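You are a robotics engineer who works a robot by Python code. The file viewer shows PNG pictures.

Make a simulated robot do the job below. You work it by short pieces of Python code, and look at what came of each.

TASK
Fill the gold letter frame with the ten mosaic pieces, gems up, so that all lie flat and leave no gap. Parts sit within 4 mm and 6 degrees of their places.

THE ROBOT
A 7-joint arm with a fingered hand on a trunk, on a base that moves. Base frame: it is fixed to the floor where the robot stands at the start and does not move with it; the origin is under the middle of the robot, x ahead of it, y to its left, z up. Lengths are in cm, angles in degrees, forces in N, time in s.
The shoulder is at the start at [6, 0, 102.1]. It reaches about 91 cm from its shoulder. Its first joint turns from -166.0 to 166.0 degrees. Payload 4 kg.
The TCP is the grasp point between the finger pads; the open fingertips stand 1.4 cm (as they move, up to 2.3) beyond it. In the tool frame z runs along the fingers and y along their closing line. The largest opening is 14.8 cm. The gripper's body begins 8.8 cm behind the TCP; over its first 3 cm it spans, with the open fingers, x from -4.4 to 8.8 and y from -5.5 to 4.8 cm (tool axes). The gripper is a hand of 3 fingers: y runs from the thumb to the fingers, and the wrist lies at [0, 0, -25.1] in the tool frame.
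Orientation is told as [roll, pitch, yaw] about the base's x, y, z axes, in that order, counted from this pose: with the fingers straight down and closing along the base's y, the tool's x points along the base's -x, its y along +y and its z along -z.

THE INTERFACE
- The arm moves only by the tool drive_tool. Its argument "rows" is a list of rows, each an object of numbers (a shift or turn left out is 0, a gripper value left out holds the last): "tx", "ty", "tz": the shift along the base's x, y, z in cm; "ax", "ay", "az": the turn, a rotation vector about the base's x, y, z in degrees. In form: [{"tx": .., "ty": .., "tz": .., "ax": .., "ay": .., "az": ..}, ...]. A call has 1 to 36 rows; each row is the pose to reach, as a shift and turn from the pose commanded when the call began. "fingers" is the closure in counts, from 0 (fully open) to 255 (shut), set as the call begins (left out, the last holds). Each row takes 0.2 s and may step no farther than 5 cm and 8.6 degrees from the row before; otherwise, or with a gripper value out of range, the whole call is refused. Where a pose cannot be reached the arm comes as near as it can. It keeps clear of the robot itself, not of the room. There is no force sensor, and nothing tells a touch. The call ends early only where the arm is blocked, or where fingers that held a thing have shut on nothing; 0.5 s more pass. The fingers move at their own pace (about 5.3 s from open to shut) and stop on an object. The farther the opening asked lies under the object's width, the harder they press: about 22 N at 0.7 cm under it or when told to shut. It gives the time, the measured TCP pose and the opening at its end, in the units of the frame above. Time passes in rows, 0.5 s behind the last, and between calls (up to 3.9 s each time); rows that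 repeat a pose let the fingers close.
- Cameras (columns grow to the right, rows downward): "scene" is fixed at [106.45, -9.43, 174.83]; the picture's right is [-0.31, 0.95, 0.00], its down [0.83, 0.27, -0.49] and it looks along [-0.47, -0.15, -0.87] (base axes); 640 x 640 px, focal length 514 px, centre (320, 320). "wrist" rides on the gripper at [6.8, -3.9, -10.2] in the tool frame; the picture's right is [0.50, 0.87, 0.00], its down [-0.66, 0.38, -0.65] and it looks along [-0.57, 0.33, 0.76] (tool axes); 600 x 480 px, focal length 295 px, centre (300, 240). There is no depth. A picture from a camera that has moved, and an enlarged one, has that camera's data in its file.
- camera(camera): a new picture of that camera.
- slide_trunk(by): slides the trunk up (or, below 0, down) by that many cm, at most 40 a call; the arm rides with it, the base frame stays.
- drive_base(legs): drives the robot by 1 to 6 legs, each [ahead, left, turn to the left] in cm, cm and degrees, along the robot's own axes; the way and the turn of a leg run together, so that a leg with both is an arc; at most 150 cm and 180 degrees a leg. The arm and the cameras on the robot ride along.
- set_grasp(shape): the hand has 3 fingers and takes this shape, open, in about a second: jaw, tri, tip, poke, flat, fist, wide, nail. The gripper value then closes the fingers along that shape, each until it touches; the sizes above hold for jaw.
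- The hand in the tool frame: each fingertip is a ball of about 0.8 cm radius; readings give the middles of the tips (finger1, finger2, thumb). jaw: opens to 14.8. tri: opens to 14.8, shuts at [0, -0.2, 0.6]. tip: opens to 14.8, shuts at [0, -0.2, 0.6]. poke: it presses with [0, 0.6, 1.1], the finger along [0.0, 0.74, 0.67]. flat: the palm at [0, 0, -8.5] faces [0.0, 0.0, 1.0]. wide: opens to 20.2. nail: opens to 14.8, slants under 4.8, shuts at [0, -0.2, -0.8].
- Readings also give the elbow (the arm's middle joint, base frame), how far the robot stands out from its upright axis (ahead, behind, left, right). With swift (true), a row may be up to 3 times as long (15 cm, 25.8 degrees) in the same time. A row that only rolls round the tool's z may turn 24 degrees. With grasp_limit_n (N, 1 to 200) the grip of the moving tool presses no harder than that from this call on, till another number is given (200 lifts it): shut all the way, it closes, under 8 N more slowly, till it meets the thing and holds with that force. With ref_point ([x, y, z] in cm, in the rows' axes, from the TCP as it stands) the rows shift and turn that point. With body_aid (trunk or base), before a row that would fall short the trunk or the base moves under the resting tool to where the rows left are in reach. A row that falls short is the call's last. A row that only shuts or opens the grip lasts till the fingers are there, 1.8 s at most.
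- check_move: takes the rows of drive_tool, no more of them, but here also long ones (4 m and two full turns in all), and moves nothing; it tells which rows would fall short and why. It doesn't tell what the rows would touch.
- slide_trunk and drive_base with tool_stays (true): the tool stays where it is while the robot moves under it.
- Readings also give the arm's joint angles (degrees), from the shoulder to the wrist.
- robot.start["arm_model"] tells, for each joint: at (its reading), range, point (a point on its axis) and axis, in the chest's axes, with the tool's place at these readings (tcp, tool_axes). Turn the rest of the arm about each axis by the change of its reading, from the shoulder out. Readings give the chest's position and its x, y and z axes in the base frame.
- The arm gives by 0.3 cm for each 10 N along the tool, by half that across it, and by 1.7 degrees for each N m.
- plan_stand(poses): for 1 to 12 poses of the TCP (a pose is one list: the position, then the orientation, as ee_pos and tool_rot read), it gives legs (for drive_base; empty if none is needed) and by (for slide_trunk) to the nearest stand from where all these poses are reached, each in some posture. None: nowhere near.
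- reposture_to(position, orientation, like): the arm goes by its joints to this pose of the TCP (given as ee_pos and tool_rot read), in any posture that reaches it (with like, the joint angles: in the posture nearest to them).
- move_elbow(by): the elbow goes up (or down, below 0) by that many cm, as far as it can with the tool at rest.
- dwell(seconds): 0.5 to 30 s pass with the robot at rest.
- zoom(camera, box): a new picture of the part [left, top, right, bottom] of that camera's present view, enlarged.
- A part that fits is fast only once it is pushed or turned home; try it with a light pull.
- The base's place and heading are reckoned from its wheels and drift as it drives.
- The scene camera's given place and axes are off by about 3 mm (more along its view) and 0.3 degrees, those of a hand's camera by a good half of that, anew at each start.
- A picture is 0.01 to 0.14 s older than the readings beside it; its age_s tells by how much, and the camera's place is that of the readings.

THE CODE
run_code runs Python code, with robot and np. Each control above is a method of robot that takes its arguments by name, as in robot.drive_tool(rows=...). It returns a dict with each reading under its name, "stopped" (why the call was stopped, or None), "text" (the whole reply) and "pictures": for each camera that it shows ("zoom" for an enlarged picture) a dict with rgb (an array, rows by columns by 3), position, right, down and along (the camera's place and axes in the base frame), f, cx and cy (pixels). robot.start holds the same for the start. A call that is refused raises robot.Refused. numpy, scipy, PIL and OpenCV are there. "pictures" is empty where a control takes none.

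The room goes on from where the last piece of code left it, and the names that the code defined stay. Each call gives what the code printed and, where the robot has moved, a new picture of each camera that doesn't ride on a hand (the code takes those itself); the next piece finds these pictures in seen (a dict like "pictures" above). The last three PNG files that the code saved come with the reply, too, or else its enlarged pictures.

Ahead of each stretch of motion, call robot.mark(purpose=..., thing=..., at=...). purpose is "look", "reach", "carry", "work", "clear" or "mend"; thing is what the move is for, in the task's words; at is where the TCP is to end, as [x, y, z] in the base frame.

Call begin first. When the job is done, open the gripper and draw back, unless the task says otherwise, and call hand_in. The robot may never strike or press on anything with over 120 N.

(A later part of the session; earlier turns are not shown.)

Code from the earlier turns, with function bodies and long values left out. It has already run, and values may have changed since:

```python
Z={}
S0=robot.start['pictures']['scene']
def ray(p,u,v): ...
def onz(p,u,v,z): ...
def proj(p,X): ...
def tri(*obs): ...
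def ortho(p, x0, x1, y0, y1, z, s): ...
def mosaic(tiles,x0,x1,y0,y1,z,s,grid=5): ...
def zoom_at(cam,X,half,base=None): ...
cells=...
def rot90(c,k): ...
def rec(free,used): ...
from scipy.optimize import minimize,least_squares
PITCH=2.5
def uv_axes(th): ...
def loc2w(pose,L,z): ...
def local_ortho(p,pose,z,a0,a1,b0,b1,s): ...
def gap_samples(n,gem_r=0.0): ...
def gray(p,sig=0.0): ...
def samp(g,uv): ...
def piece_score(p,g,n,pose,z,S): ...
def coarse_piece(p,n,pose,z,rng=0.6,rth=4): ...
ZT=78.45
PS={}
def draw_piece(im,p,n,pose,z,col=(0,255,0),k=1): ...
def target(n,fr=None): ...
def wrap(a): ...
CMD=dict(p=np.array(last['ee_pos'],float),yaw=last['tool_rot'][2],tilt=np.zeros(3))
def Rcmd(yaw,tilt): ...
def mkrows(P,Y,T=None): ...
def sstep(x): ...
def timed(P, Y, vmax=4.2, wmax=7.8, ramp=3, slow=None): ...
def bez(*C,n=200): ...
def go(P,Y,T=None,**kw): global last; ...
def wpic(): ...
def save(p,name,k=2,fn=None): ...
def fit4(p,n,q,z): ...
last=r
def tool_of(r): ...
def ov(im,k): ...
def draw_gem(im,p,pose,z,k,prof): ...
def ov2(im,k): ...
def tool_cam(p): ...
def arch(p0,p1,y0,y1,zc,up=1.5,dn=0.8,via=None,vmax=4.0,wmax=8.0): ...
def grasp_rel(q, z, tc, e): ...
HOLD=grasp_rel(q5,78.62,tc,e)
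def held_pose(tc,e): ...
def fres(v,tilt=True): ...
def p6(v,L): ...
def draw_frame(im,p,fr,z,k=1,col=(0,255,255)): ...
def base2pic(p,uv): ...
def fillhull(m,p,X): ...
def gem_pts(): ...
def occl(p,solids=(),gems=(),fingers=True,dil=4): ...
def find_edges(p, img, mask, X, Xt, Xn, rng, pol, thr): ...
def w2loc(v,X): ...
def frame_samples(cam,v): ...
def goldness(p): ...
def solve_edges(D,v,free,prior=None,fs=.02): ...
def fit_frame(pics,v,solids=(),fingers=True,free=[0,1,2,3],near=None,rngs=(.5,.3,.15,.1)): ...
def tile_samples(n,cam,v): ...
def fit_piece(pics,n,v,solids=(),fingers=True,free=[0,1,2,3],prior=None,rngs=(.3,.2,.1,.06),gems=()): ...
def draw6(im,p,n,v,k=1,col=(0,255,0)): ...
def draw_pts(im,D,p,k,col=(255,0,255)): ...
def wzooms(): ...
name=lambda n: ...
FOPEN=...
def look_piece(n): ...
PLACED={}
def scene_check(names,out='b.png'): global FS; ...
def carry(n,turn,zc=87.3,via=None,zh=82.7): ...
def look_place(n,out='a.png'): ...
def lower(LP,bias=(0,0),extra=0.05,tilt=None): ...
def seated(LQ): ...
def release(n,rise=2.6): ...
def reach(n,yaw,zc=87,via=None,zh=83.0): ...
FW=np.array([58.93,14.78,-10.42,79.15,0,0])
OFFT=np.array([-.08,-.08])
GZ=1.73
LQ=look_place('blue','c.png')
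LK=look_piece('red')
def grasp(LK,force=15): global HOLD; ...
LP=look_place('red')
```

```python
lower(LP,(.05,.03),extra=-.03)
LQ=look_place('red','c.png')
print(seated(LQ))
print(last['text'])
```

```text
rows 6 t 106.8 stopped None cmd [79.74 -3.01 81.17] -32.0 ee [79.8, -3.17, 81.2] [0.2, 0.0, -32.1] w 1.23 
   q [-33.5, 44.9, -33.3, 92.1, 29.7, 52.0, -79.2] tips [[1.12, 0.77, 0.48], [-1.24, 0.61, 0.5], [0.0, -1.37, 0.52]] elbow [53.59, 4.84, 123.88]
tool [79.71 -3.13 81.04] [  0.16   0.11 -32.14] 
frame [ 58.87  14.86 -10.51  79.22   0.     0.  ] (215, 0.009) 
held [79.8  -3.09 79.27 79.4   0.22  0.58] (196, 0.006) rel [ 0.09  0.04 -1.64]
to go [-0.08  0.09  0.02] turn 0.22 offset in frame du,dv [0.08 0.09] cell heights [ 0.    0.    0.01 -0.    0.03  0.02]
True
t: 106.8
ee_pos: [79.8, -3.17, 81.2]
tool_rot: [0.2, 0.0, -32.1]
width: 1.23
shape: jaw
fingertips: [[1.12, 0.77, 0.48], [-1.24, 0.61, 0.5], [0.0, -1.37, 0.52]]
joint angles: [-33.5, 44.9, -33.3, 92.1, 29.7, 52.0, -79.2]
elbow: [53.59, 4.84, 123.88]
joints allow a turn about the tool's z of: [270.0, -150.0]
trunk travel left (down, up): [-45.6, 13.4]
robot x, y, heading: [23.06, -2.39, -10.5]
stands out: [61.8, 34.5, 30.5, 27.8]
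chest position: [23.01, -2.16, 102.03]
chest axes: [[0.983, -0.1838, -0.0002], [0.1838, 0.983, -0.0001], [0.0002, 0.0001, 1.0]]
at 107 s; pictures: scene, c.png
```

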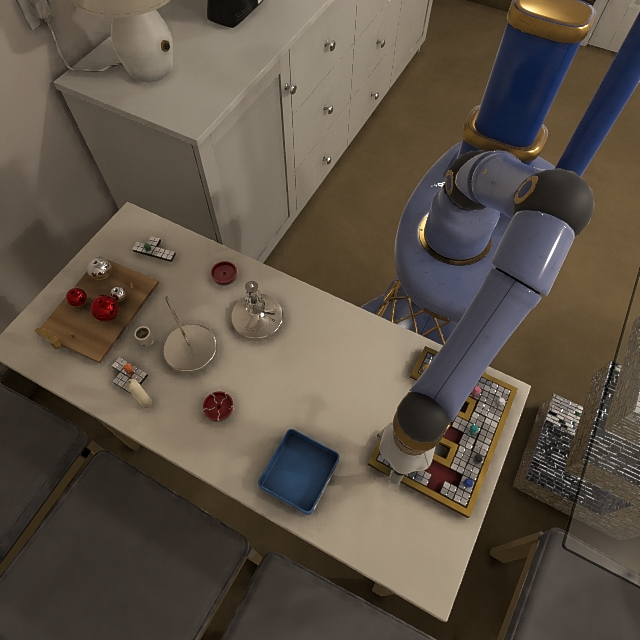

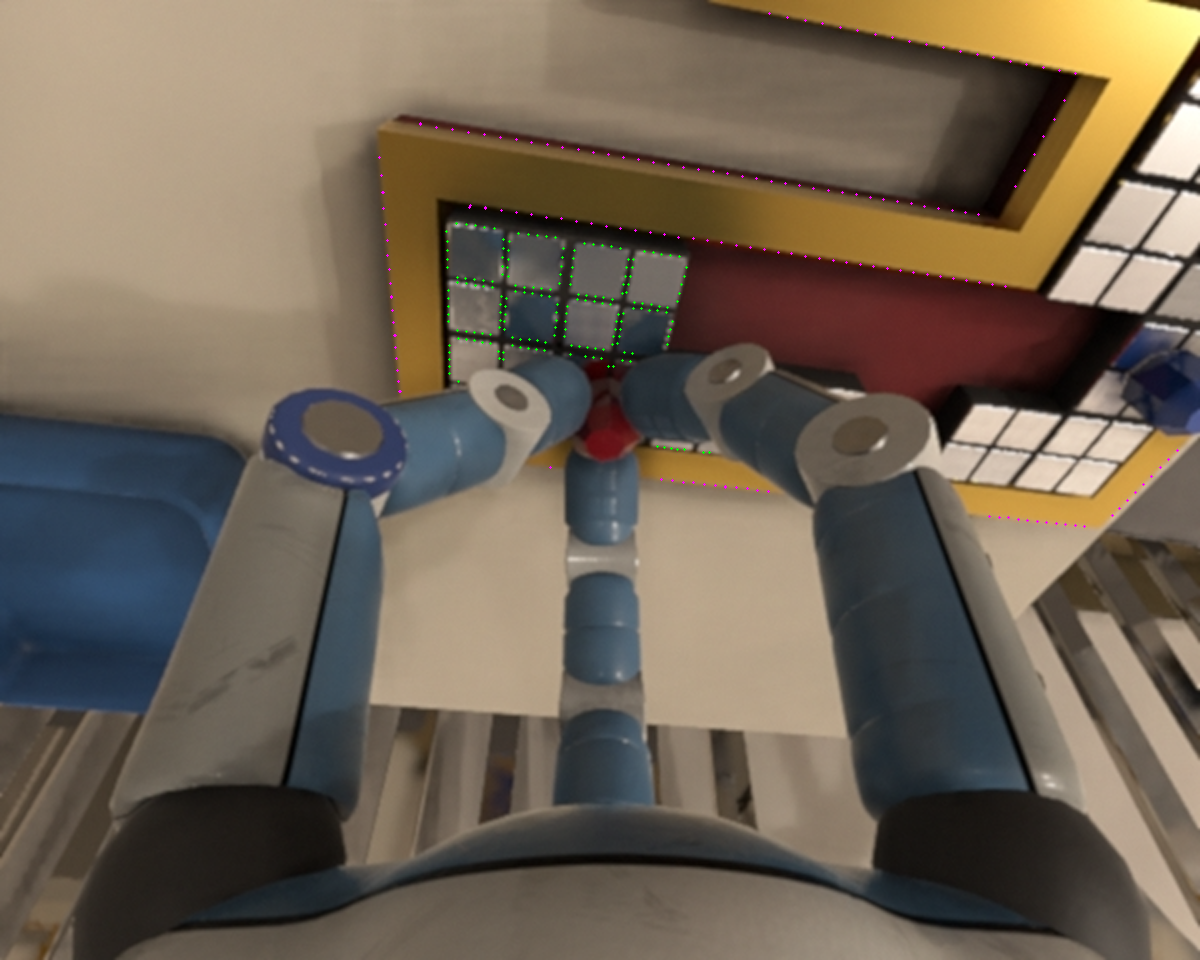

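```python
release('red');PLACED['red']=np.zeros(3)
robot.mark(purpose='reach',thing=name('green'),at=[49.5,-70.1,80.4])
r=robot.slide_trunk(by=10);print(r['stopped'],r['ee_pos'],r['chest position'])
assert not r['stopped']
r=robot.drive_base(legs=[[-0.2,-23.5,0]]);last=r;print(r['text'])
W=wpic();tc,Rt,e=tool_cam(W);print(tc,e)
CMD['p']=(tc+np.array(r['ee_pos'])-[0,0,.15])/2;CMD['yaw']=(e[2]+r['tool_rot'][2])/2
scene_check(list(PLACED))
for m in ('green','orange'):
    z_=zoom_at('scene',[*PS[m][:2],ZT],53);qq,s=coarse_piece(z_,m,PS[m],ZT,.12,2);print(m,qq-PS[m],round(s,2))
ZB=wzooms();sol=[(m,np.r_[target(m,FW[:3]),FW[3]+.2,0,0]) for m in PLACED]
save(W,'a.png',2,lambda im,k:draw_frame(im,W,FW[:3],FW[3],k))
```

```text
rows 6 t 109.2 stopped None cmd [79.74 -3.01 83.77] -32.0 ee [79.85, -3.05, 83.81] [0.2, 0.0, -32.1] w 2.39 
   q [-34.2, 42.4, -34.2, 91.3, 27.9, 54.9, -77.8] tips [[1.75, 1.09, 0.59], [-1.71, 0.88, 0.66], [0.0, -1.98, 0.65]] elbow [52.26, 4.91, 124.84]
None [79.91, -3.11, 93.81] [23.01, -2.12, 112.09]
t: 113.1
ee_pos: [75.18, -26.68, 93.88]
tool_rot: [0.2, 0.0, -32.4]
width: 2.39
shape: jaw
fingertips: [[1.75, 1.09, 0.59], [-1.71, 0.88, 0.66], [0.0, -1.98, 0.65]]
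joint angles: [-34.6, 42.7, -34.9, 91.2, 28.4, 55.1, -78.2]
elbow: [47.64, -18.44, 134.88]
trunk travel left (down, up): [-55.6, 3.4]
robot x, y, heading: [18.16, -25.63, -10.9]
stands out: [62.3, 34.6, 30.4, 30.7]
chest position: [18.3, -25.52, 112.14]
chest axes: [[0.9824, -0.1867, -0.0001], [0.1867, 0.9824, 0.0003], [0.0, -0.0003, 1.0]]
[ 75.1  -26.57  93.7 ] [  0.14   0.08 -32.34]
frame [ 58.91  14.69 -10.2   79.1    0.     0.  ] (975, 0.018)
   white du,dv,dth [-0.09 -0.04 -0.14] (265, 0.007) 0.42
   pink du,dv,dth [-0.18 -0.06 -0.23] (345, 0.006) 0.43
   purple du,dv,dth [ 0.1  -0.11  0.14] (266, 0.007) 0.39
   yellow du,dv,dth [0.09 0.06 0.12] (185, 0.009) 0.37
   black du,dv,dth [-0.04  0.02 -0.02] (350, 0.01) 0.45
   teal du,dv,dth [ 0.1   0.06 -2.16] (268, 0.01) 0.43
   blue du,dv,dth [ 0.03 -0.02  0.11] (352, 0.006) 0.48
   red du,dv,dth [ 0.02  0.06 -0.07] (437, 0.01) 0.43
green [-0.   -0.01 -0.03] 0.43
orange [ 0.   -0.    0.11] 0.35
at 113 s; pictures: scene, b.png, a.png
```

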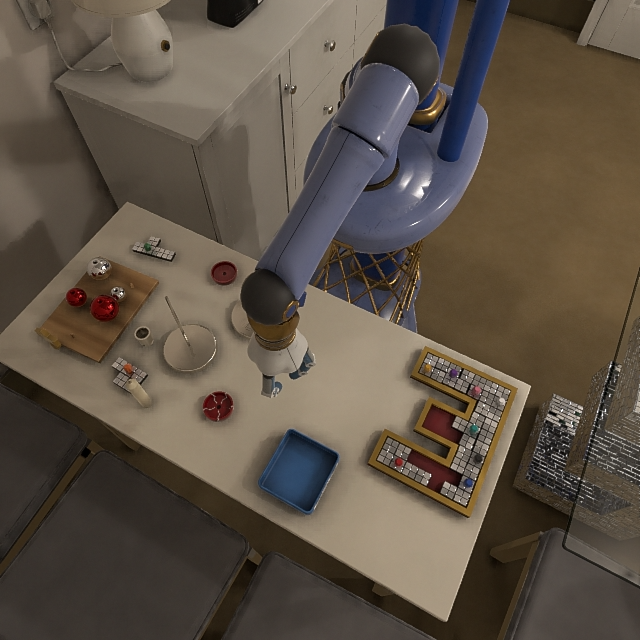

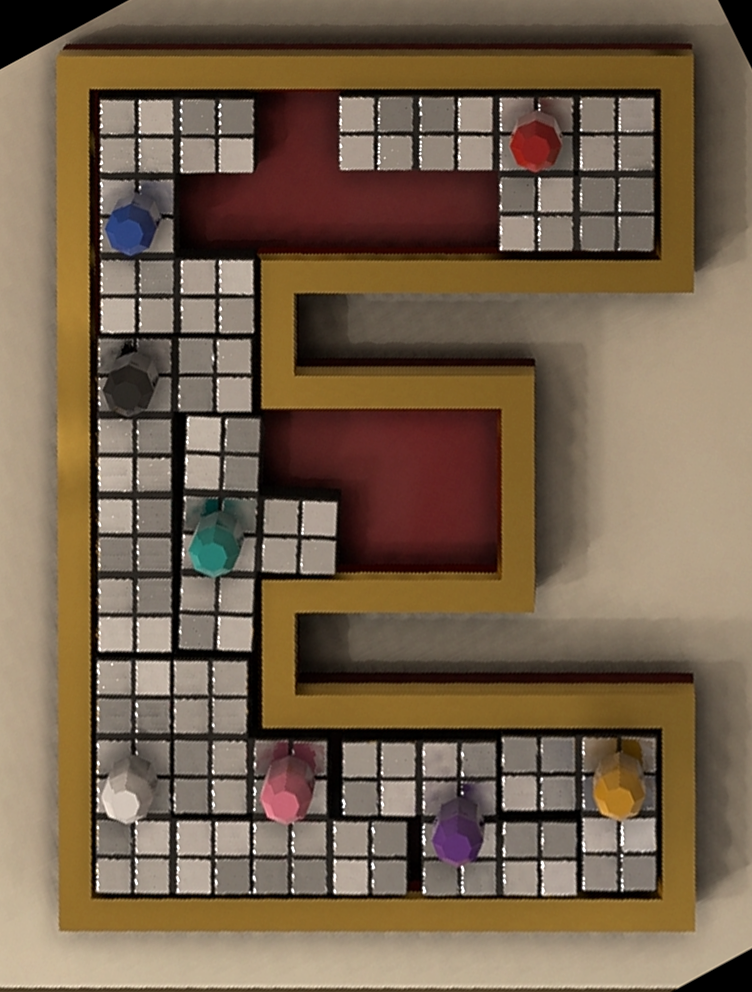

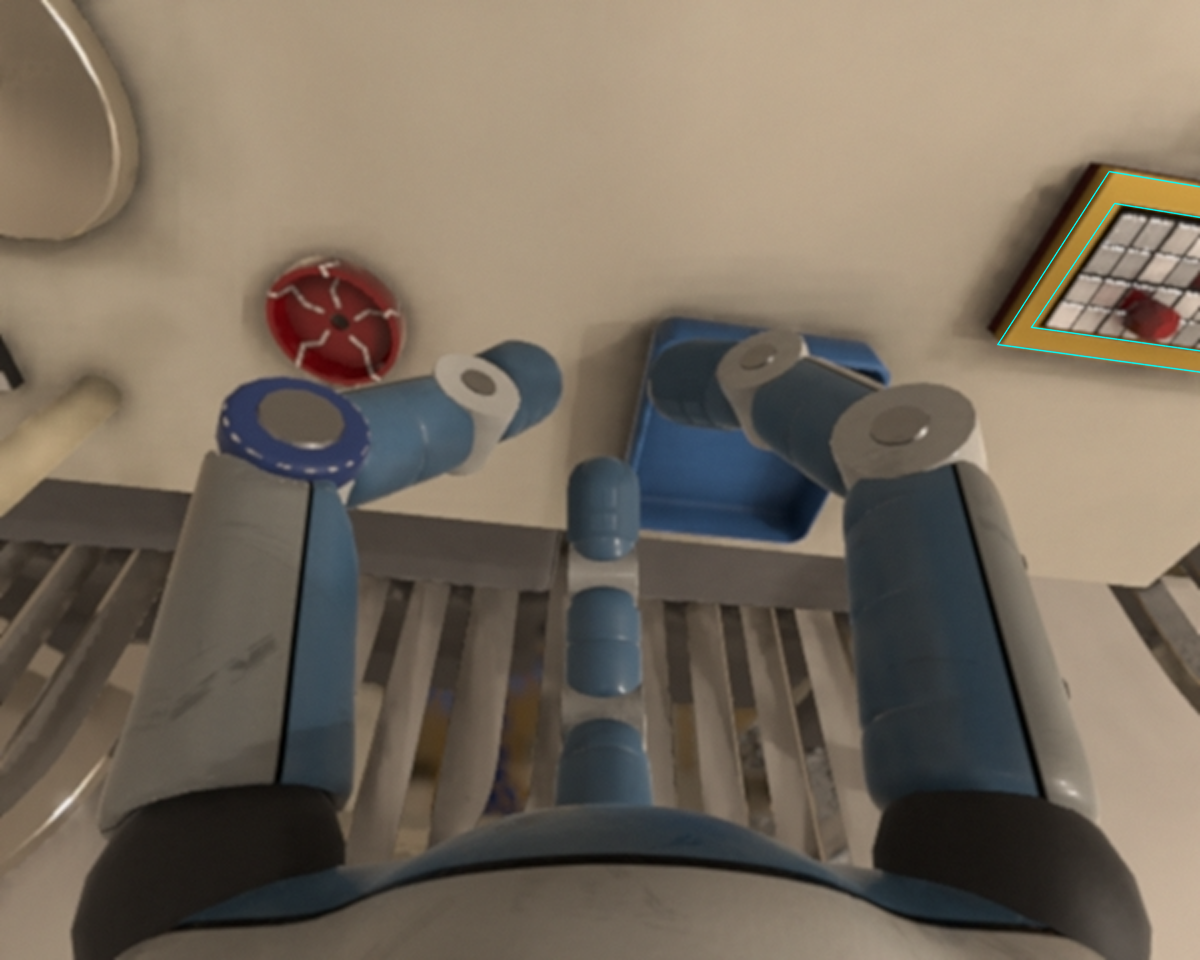

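```python
print('candle base',onz(W,95/2,400/2,77.6),onz(Z['orange'],442,519,77.5),'tip',onz(Z['orange'],310,361,89.5))
zr=robot.zoom(camera='scene',box=[150,275,257,382])['pictures']['zoom'];save(zr,'a.png',1)
print('rod base',onz(S0,190,347,78.2),'top',onz(S0,166,297,98.5),'finial',onz(S0,257,314,78.2),onz(S0,251.5,286.5,90))
OBS=dict(rod=(70,-50,.5,99),finial=(58.4,-39.5,2.3,92),candle=(83.3,-52.8,1.3,90),bauble=(59.7,-75.9,3,85.5),bauble2=(68.5,-69.5,3.3,86),cup=(70.8,-59.5,2,82))
def clearance(P,Y,R=0):
    prof=[(-1.5,3.3),(0,4),(2,5.2),(3.5,6.8),(9,6.8)]+([(-2.9,R)] if R else [])
    P=np.array(P);t=np.linspace(0,len(P)-1,len(P)*5);P=np.stack([np.interp(t,range(len(P)),P[:,k]) for k in range(3)],1);Y=np.interp(t,range(len(Y)),Y)
    out={}
    for k,(x,y,r_,top) in OBS.items():
        dh=np.hypot(P[:,0]-x,P[:,1]-y)-r_
        c=min(np.hypot(np.maximum(dh-rad,0),np.maximum(P[:,2]+h-top,0)).min() for h,rad in prof)
        a=np.radians(Y-150);dc=np.hypot(P[:,0]+8.3*np.cos(a)-x,P[:,1]+8.3*np.sin(a)-y)-r_-2.2
        out[k]=round(float(min(c,np.hypot(np.maximum(dc,0),np.maximum(P[:,2]+8.8-top,0)).min())),1)
    return out
def arch(p0,p1,y0,y1,zc,up=1.5,dn=0.8,via=None,vmax=4.3,wmax=8.2):
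    p0=np.array(p0,float);p1=np.array(p1,float)
    a=p0+[0,0,up];b=p1+[0,0,dn]
    t=np.linspace(0,1,400);h=.5-.5*np.cos(np.pi*t)
    if via is None: XY=a[:2]+h[:,None]*(b[:2]-a[:2])
    else:
        C=bez(a[:2],*via,b[:2],n=400);L=np.r_[0,np.cumsum(np.linalg.norm(np.diff(C,axis=0),axis=1))]
        XY=np.stack([np.interp(h*L[-1],L,C[:,k]) for k in range(2)],1)
    d=np.r_[0,np.cumsum(np.linalg.norm(np.diff(XY,axis=0),axis=1))];Lh=d[-1]
    r0=min(max(6,1.5*(zc-a[2])),Lh/2);r1=min(max(6,1.5*(zc-b[2])),Lh/2)
    e0=np.sqrt(np.clip(1-(1-np.minimum(d/r0,1))**2,0,1));e1=np.sqrt(np.clip(1-(1-np.minimum((Lh-d)/r1,1))**2,0,1))
    z=np.where(d<Lh/2,a[2]+(zc-a[2])*e0,b[2]+(zc-b[2])*e1)
    M=np.c_[XY,z];f=d/Lh
    D=np.vstack([np.linspace(p0,a,20)[:-1],M,np.linspace(b,p1,20)[1:]]);Yd=np.r_[np.full(19,y0),y0+(y1-y0)*f,np.full(19,y1)]
    s=np.r_[0,np.cumsum(np.linalg.norm(np.diff(D,axis=0),axis=1))]
    slow=np.clip(.45+np.minimum(s,s[-1]-s)/12,0,1)
    return timed(D,Yd,vmax=vmax,wmax=wmax,ramp=2,slow=slow)
g=np.r_[PS['green'][:2],83];Tg=np.r_[target('green',FW[:3])[:2],82.7];o=np.r_[PS['orange'][:2],83];To=np.r_[target('orange',FW[:3])[:2],82.7]
P,Y=arch(CMD['p'],g,CMD['yaw'],-22,98,up=0,dn=.3,via=[(53,-37)]);print(len(P),clearance(P,Y),robot.check_move(rows=mkrows(P,Y))['text'][:200])
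P2,Y2=arch(g-[0,0,2.6],Tg,-22,-212,99,dn=1.6,via=[(58,-30)]);print(len(P2),clearance(P2,Y2,6.4))
P3,Y3=arch(Tg+[0,0,1],o,-212,-260,96,up=.3,dn=9,via=[(83,-40)]);print(len(P3),clearance(P3,Y3))
P4,Y4=arch(o-[0,0,2.6],To,-260,-77,97,up=12.5,dn=1.6,via=[(84,-40)]);print(len(P4),clearance(P4,Y4,5.3))
PP=np.vstack([P[3::4],P[-1:],P2[3::4],P2[-1:],P3[3::4],P3[-1:],P4[3::4],P4[-1:]]);YY=np.r_[Y[3::4],Y[-1:],Y2[3::4],Y2[-1:],Y3[3::4],Y3[-1:],Y4[3::4],Y4[-1:]]
print(len(PP),robot.check_move(rows=mkrows(PP[:36],YY[:36]))['text'][:400])
```

```text
candle base [ 83.46 -53.61  77.6 ] [ 83.29 -53.25  77.5 ] tip [ 83.43 -52.95  89.5 ]
rod base [ 69.57 -50.18  78.2 ] top [ 69.76 -49.78  98.5 ] finial [ 57.77 -39.79  78.2 ] [ 58.24 -39.41  90.  ]
18 {'rod': 7.4, 'finial': 4.5, 'candle': 20.9, 'bauble': 2.1, 'bauble2': 8.9, 'cup': 15.6} every row is in reach
fingertips at the last pose, as now bent (base frame): [[48.3, -68.5, 82.6], [51.4, -69.9, 82.6], [48.8, -71.9, 82.6]]
30 {'rod': 7.8, 'finial': 4.0, 'candle': 21.4, 'bauble': 1.9, 'bauble2': 8.8, 'cup': 14.4}
23 {'rod': 2.5, 'finial': 15.1, 'candle': 0.4, 'bauble': 14.9, 'bauble2': 3.8, 'cup': 1.8}
30 {'rod': 2.9, 'finial': 13.9, 'candle': 0.4, 'bauble': 14.9, 'bauble2': 3.8, 'cup': 0.2}
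27 every row is in reach
fingertips at the last pose, as now bent (base frame): [[71.4, 5.6, 82.3], [72.1, 2.3, 82.3], [68.9, 3.3, 82.3]]
at 113 s; pictures: scene, a.png
```

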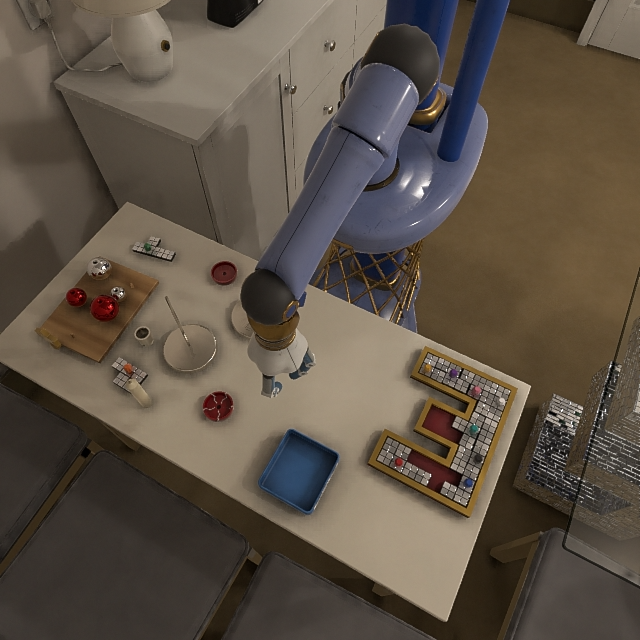

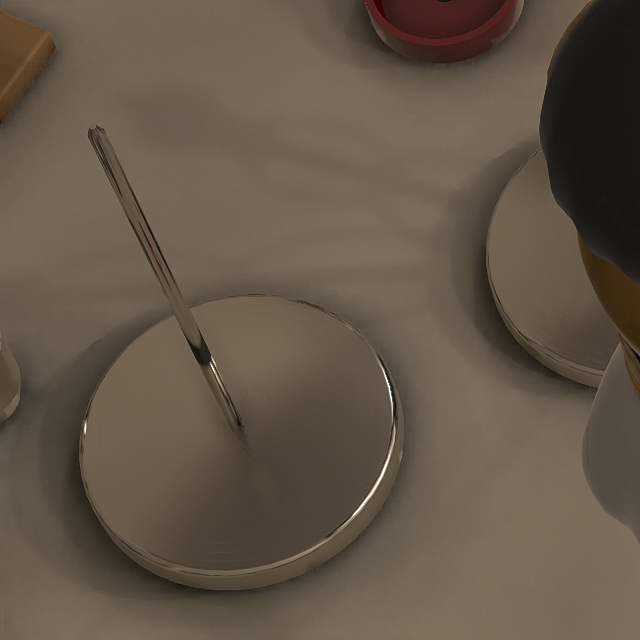

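```python
n='green';H=np.r_[PS[n][:2]+[-.3,.1],83.2]
P,Y=arch(CMD['p'],H,CMD['yaw'],PS[n][2]-22.5-.3,98,up=0,dn=.3,via=[(53,-37)])
robot.mark(purpose='reach',thing=name(n),at=[*H[:2].round(2).tolist(),80.4])
go(P,Y,fingers=203);OFFC=np.array([-.3,.1])
LK=look_piece('green')
```

```text
rows 18 t 117.1 stopped None cmd [ 49.25 -70.03  83.2 ] -22.2 ee [49.23, -69.98, 83.48] [0.2, 0.2, -21.9] w 3.02 
   q [27.6, 52.8, -30.9, 94.0, 36.1, 43.9, -154.1] tips [[1.96, 1.14, 0.58], [-1.99, 1.11, 0.63], [0.0, -2.28, 0.66]] elbow [45.4, -45.98, 130.05]
green score 0.15 [ 49.16 -69.52   0.51  78.71   0.     0.  ] (178, 0.009) rel [ 0.13  0.44 -4.55] dyaw 22.5 in cmd [ 49.39 -69.59  78.65] scene [ 49.55 -70.13   0.56]
at 117 s; pictures: scene, a.png
```

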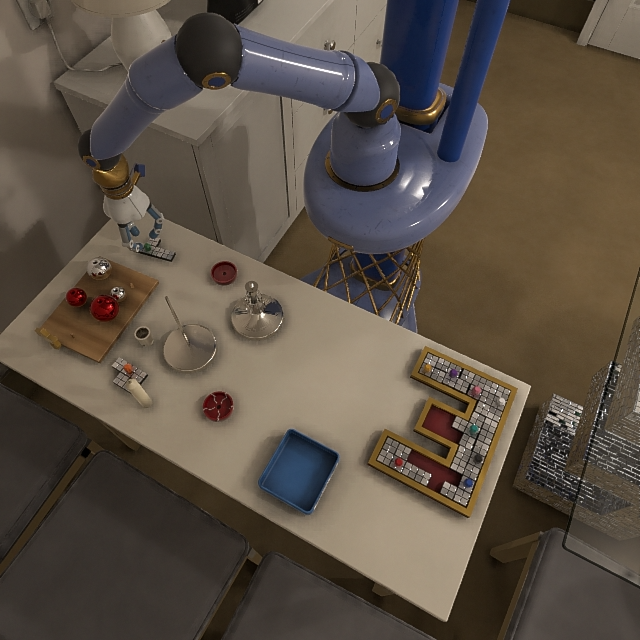

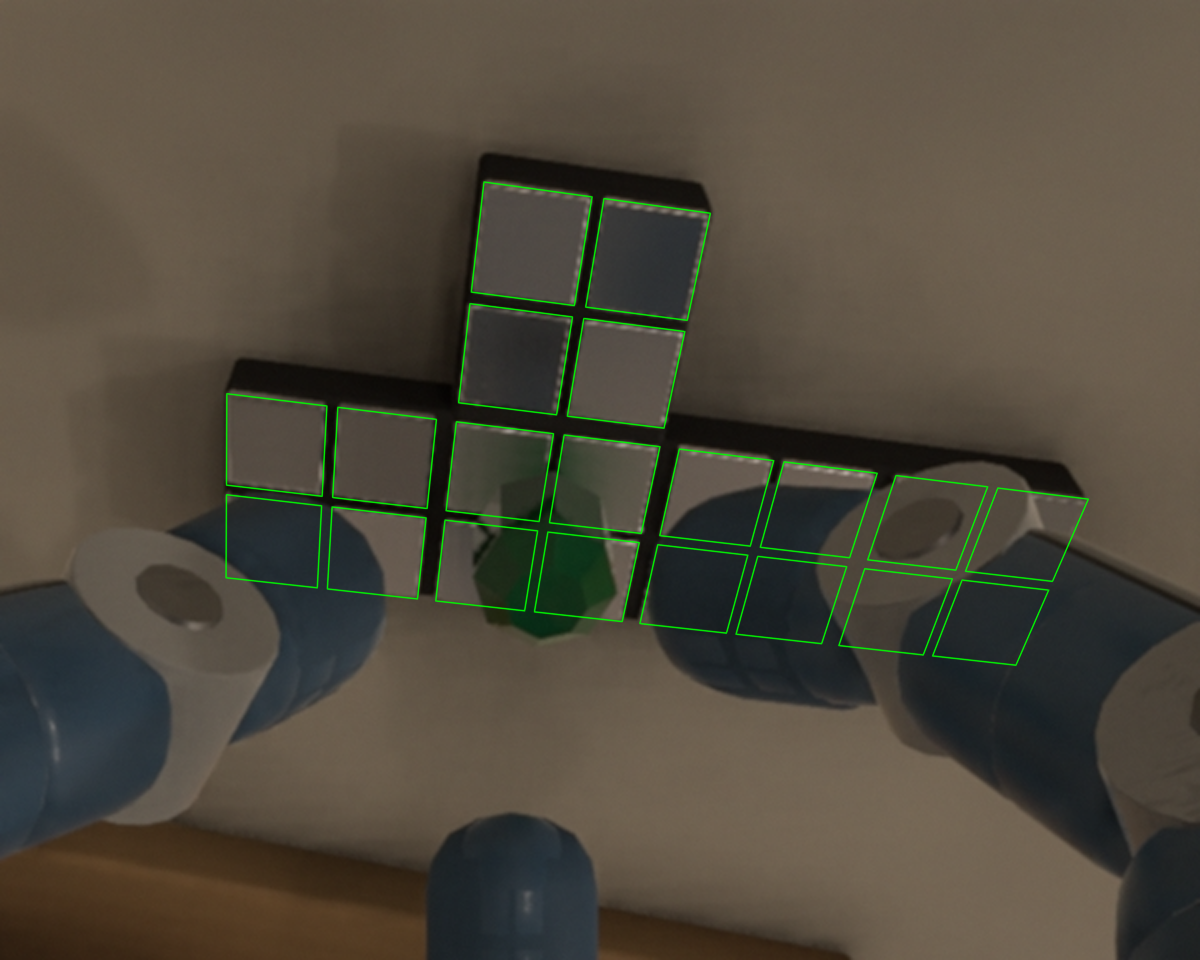

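```python
def carry(n,turn,zc=87.3,via=None,zh=82.7,up=1.5,R=6.4,minc=None):
    T=target(n,FW[:3]);y0=CMD['yaw'];y1=T[2]-HOLD['dth']+.1;y1+=360*round((y0+turn-y1)/360)
    P,Y=arch(CMD['p'],np.r_[T[:2]+OFFT,zh],y0,y1,zc,up=up,dn=1.6,via=via)
    print(clearance(P,Y,R));tx=robot.check_move(rows=mkrows(P,Y))['text'];assert tx.startswith('every row'),tx
    robot.mark(purpose='carry',thing=name(n),at=[*T[:2].round(2).tolist(),81.1])
    return go(P,Y)
grasp(LK,force=15);OFFT=np.array([-.05,0.05])
carry('green',-190,zc=99,via=[(58,-30)],zh=82.8)
LP=look_place('green')
```

```text
rows 4 t 118.1 stopped None cmd [ 49.39 -69.59  80.35] -22.3 ee [49.27, -69.52, 80.54] [0.1, 0.2, -21.9] w 3.03 
   q [28.6, 55.6, -28.5, 94.0, 37.3, 40.5, -154.6] tips [[1.96, 1.14, 0.58], [-1.99, 1.11, 0.63], [0.0, -2.28, 0.66]] elbow [46.08, -46.75, 128.38]
at gem 0.16 (162, 0.008) [ 0.01 -0.03  0.14] 22.50588916655687
rows 4 t 119.4 stopped None cmd [ 49.4  -69.62  80.49] -22.3 ee [49.37, -69.55, 80.67] [0.1, 0.1, -21.9] w 1.37 
   q [28.6, 55.5, -28.6, 94.0, 37.2, 40.6, -154.5] tips [[1.18, 0.78, 0.46], [-1.09, 0.62, 0.56], [-0.11, -1.43, 0.52]] elbow [45.82, -46.27, 128.56]
{'rod': 7.9, 'finial': 4.0, 'candle': 21.5, 'bauble': 2.3, 'bauble2': 9.0, 'cup': 14.4}
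rows 30 t 126.0 stopped None cmd [78.65  4.84 82.8 ] -212.8 ee [78.63, 4.96, 82.89] [0.2, 0.0, 147.8] w 1.35 
   q [-62.5, 84.0, -66.3, 48.6, 69.2, 76.8, 129.3] tips [[1.17, 0.51, 0.49], [-1.03, 0.52, 0.61], [-0.11, -1.43, 0.52]] elbow [47.63, -2.48, 114.28]
tool [78.62  4.7  82.82] [  0.15   0.03 147.62] 
frame [ 58.65  14.52 -10.39  79.32   0.     0.  ] (401, 0.009) 
held [ 78.77   4.7  171.44  81.26  -0.9   -1.27] (126, 0.008) rel [ 0.15  0.   -1.56]
   neighbour black [ 0.   -0.03] -0.28 (488, 0.015)
   neighbour blue [ 0.07 -0.03] -0.11 (263, 0.006)
   neighbour red [0.1  0.02] -0.24 (417, 0.009)
to go [-0.37 -0.14 -1.74] turn -1.84 offset in frame du,dv [-0.21  0.34] cell heights [ 0.    0.03  0.06 -0.03  0.06]
at 126 s; pictures: scene, a.png
```

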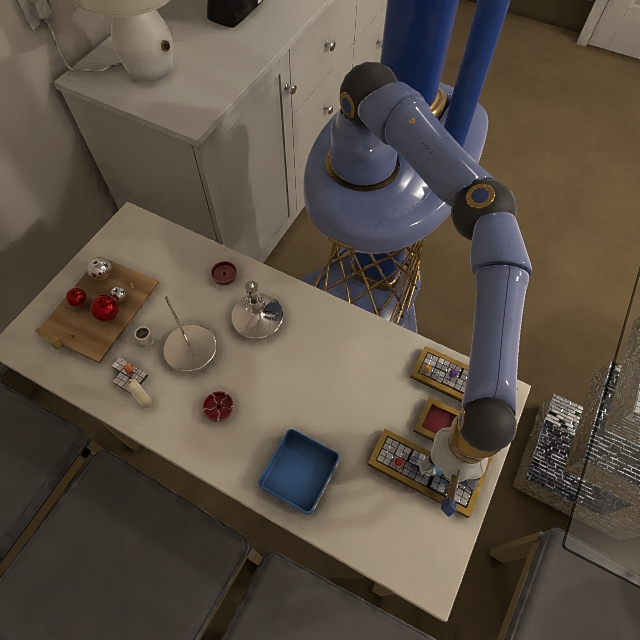

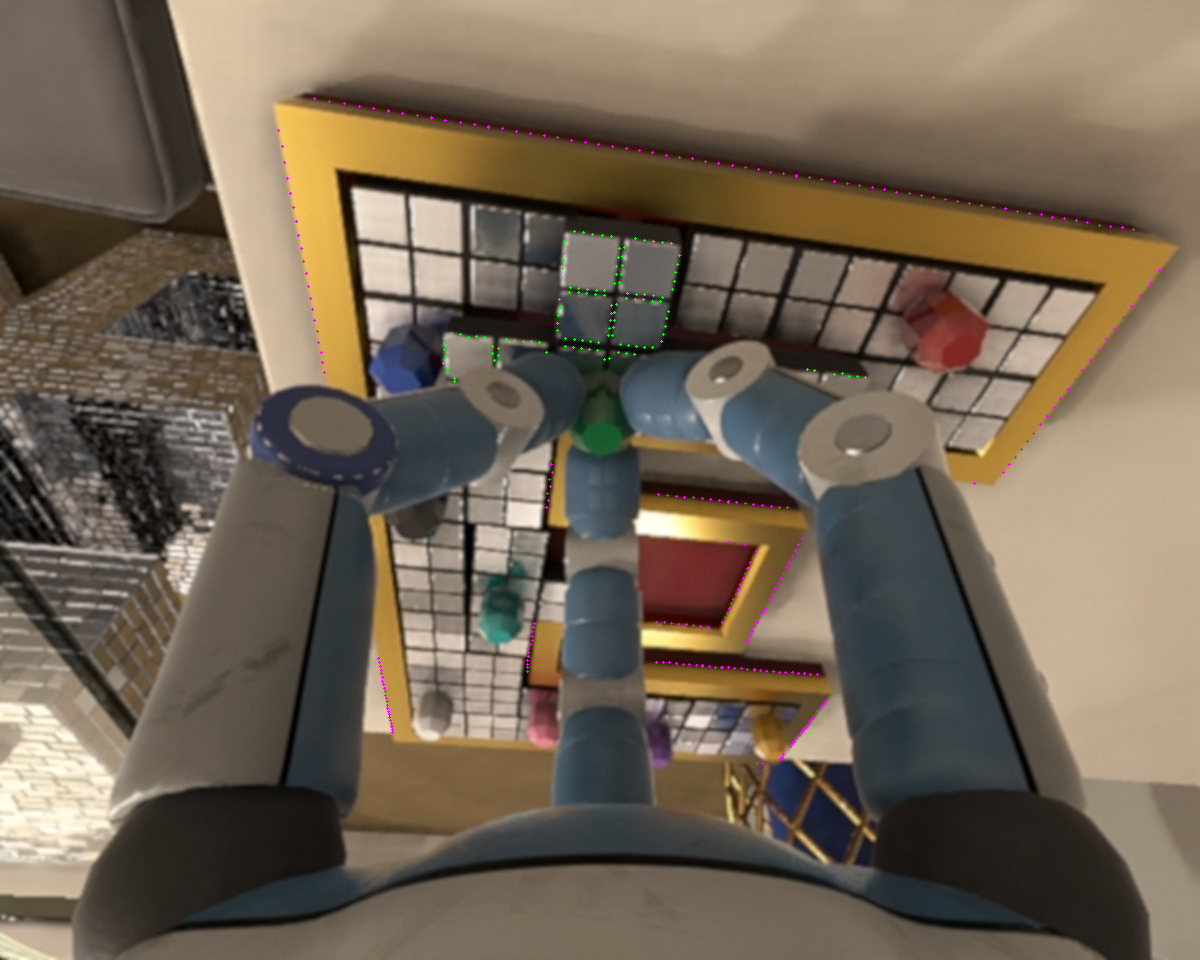

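```python
FW=LP['fv'].copy()
def approach(LP,bias,dz,dth=0):
    u,w=uv_axes(FW[2]);d=LP['d'].copy();d[:2]+=bias[0]*u+bias[1]*w;p0=CMD['p'].copy();y0=CMD['yaw']
    return go([p0+[d[0]*.7,d[1]*.7,dz*.4],p0+[d[0],d[1],dz]],[y0+(LP['dth']+dth)*.7,y0+LP['dth']+dth])
approach(LP,(.07,-.01),-.42,-.1)
LP=look_place('green')
```

```text
rows 2 t 127.5 stopped None cmd [78.25  4.63 82.38] -214.8 ee [78.35, 4.51, 82.63] [0.3, 0.0, 145.5] w 1.35 
   q [-63.6, 83.6, -66.0, 51.4, 69.4, 75.9, 130.0] tips [[1.08, 0.6, 0.49], [-1.03, 0.52, 0.61], [-0.11, -1.43, 0.52]] elbow [47.09, -1.65, 114.57]
tool [78.25  4.53 82.42] [  0.13   0.02 145.44] 
frame [ 58.74  14.71 -10.45  79.24   0.     0.  ] (416, 0.01) 
held [ 78.39   4.54 168.55  80.85  -1.43  -0.37] (123, 0.008) rel [ 0.14  0.01 -1.58]
   neighbour black [ 0.   -0.03] -0.29 (490, 0.012)
   neighbour blue [ 0.08 -0.03] -0.11 (298, 0.006)
   neighbour red [0.11 0.01] -0.25 (467, 0.009)
to go [ 0.1   0.2  -1.41] turn 1.0 offset in frame du,dv [ 0.21 -0.06] cell heights [ 0.    0.06  0.12 -0.06  0.03]
at 128 s; pictures: scene, a.png
```

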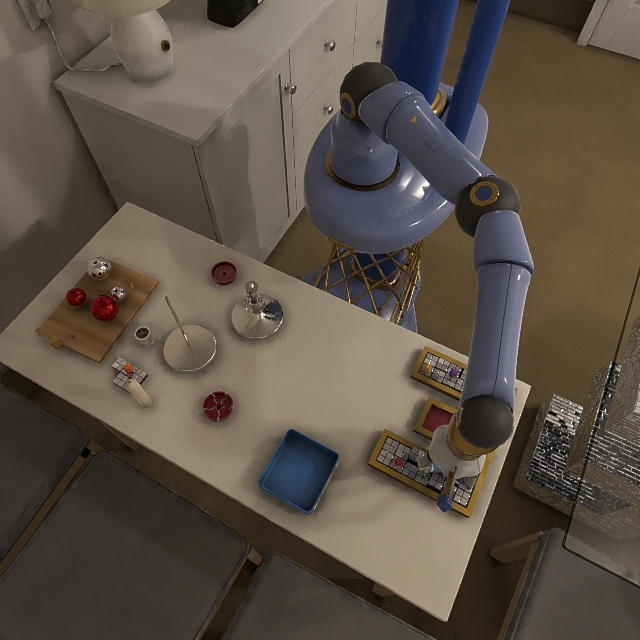

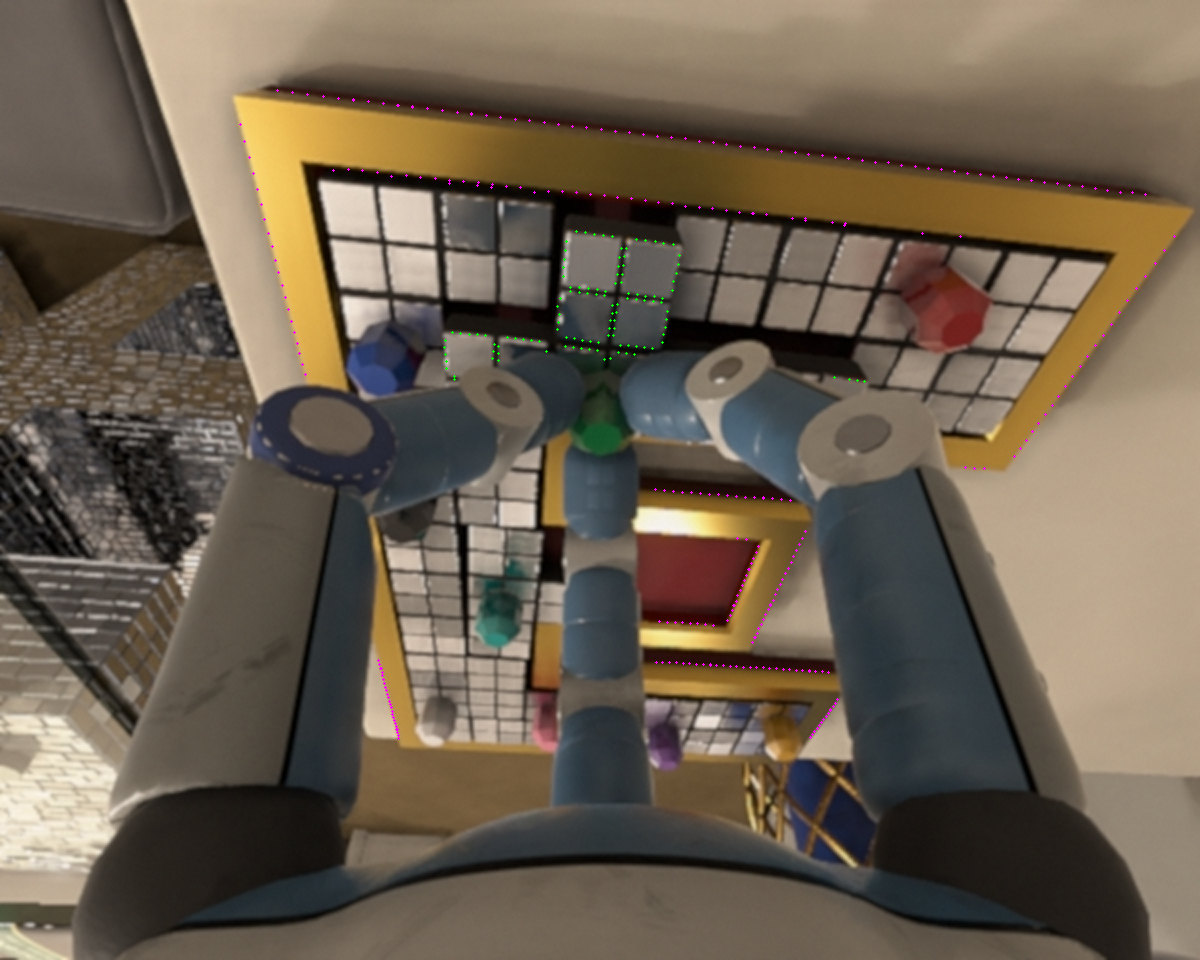

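```python
ZS=[robot.zoom(camera='wrist',box=[u,v,u+125,v+100])['pictures']['zoom'] for u,v in((210,105),(320,140),(240,190))]
qh,zh=held_pose(LP['tc'],LP['e'])
for fr_ in([0,1,2,3],[0,1,2,3,4,5]):
    hv,st,D2=fit_piece(ZS,'green',np.r_[LP['hv'][:4],0,0],free=fr_,rngs=(.15,.1,.06));T=target('green',LP['fv'][:3])
    print(hv,st,w2loc(LP['fv'],p6(hv,[0,0,-1.]))-w2loc(LP['fv'],T),wrap(T[2]-hv[2]))
save(LP['Wz'],'a.png',2,lambda im,k:(draw6(im,LP['Wz'],'green',hv,k),draw_pts(im,D2,LP['Wz'],k)))
```

```text
[ 78.35   4.55 167.98  80.75   0.     0.  ] (130, 0.007) [ 0.19 -0.12] 1.564317278053835
[ 78.35   4.54 168.25  80.82  -0.81   1.5 ] (136, 0.008) [ 0.21 -0.14] 1.297301861310899
at 128 s; pictures: a.png
```

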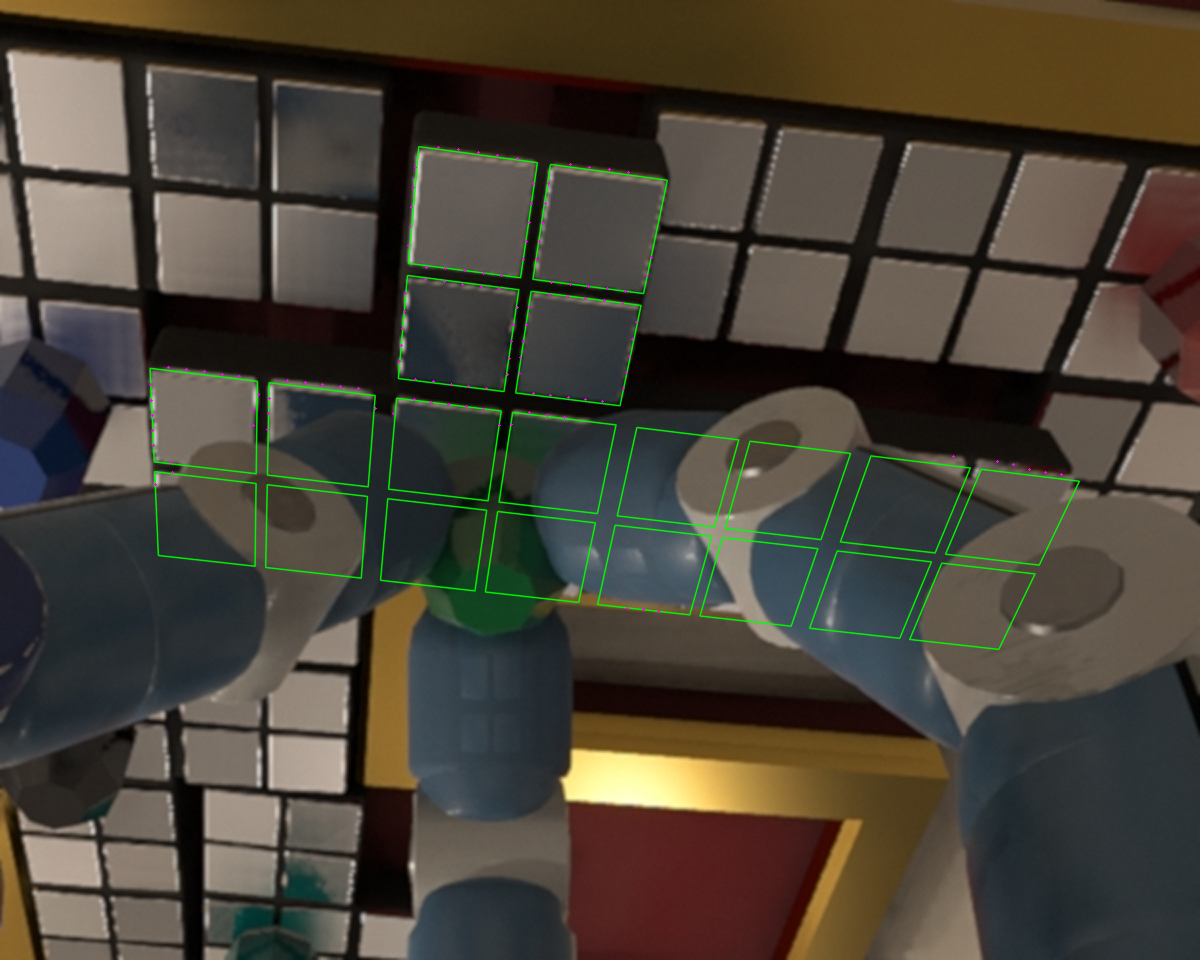

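```python
pp=[((1069,475),(-6.14,-1.14,-.03)),((150,368),(3.64,-1.14,-.03)),((419,147),(1.14,-3.64,-.03)),((667,180),(-1.14,-3.64,-.03)),((620,405),(-1.14,-1.36,0)),((398,378),(1.14,-1.36,0)),((487,608),(0,0,1.7))]
UV=np.array([a for a,b in pp])/2;LL=np.array([b for a,b in pp]);Wz=LP['Wz']
def rs(w): return np.r_[((proj(Wz,p6(w,LL))-UV)/45*2).ravel(),np.concatenate([np.clip(((proj(p,p6(w,L))-e)*nn).sum(1)/sc,-.03,.03) for p,L,e,nn,sc,wt in D2])]
rr=least_squares(rs,hv);hv=rr.x
print(hv,(proj(Wz,p6(hv,LL))-UV).ravel(),w2loc(LP['fv'],p6(hv,[0,0,-1.]))-w2loc(LP['fv'],T),wrap(T[2]-hv[2]))
```

```text
[ 78.35   4.56 167.92  80.76  -0.29  -1.1 ] [ 1.61  0.58 -0.8  -0.49 -0.05  0.89  0.57  1.21 -0.56 -0.06 -0.28  0.23  2.17 -4.39] [ 0.18 -0.1 ] 1.626740452903988
at 128 s; pictures: none, as the robot has not moved
```

```python
u,w=uv_axes(FW[2]);LP['d'][:2]=-.1*u+.09*w;LP['d'][2]=-1.35;LP['dth']=1.15
lower(LP,(0,0),extra=-.02)
LQ=look_place('green','c.png');print(seated(LQ))
save(LQ['Wz'],'a.png',2)
```

```text
rows 6 t 129.1 stopped None cmd [78.36  4.71 81.05] -213.6 ee [78.4, 4.7, 81.25] [0.2, -0.2, 146.5] w 1.34 
   q [-62.8, 84.9, -65.2, 49.8, 69.4, 75.0, 129.8] tips [[1.2, 0.63, 0.51], [-1.03, 0.52, 0.61], [-0.11, -1.43, 0.52]] elbow [47.36, -2.09, 113.65]
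tool [78.41  4.59 81.02] [  0.17  -0.01 146.45] 
frame [ 58.77  14.61 -10.45  79.13   0.     0.  ] (436, 0.009) 
held [ 78.55   4.6  169.43  79.46  -0.82  -0.73] (125, 0.006) rel [ 0.14  0.01 -1.56]
   neighbour black [-0.   -0.02] -0.18 (536, 0.01)
   neighbour blue [ 0.08 -0.03] -0.06 (264, 0.006)
   neighbour red [0.09 0.02] -0.23 (412, 0.009)
to go [-0.03  0.03 -0.13] turn 0.12 offset in frame du,dv [0.02 0.03] cell heights [ 0.    0.03  0.06 -0.03  0.04]
True
at 129 s; pictures: scene, c.png, a.png
```

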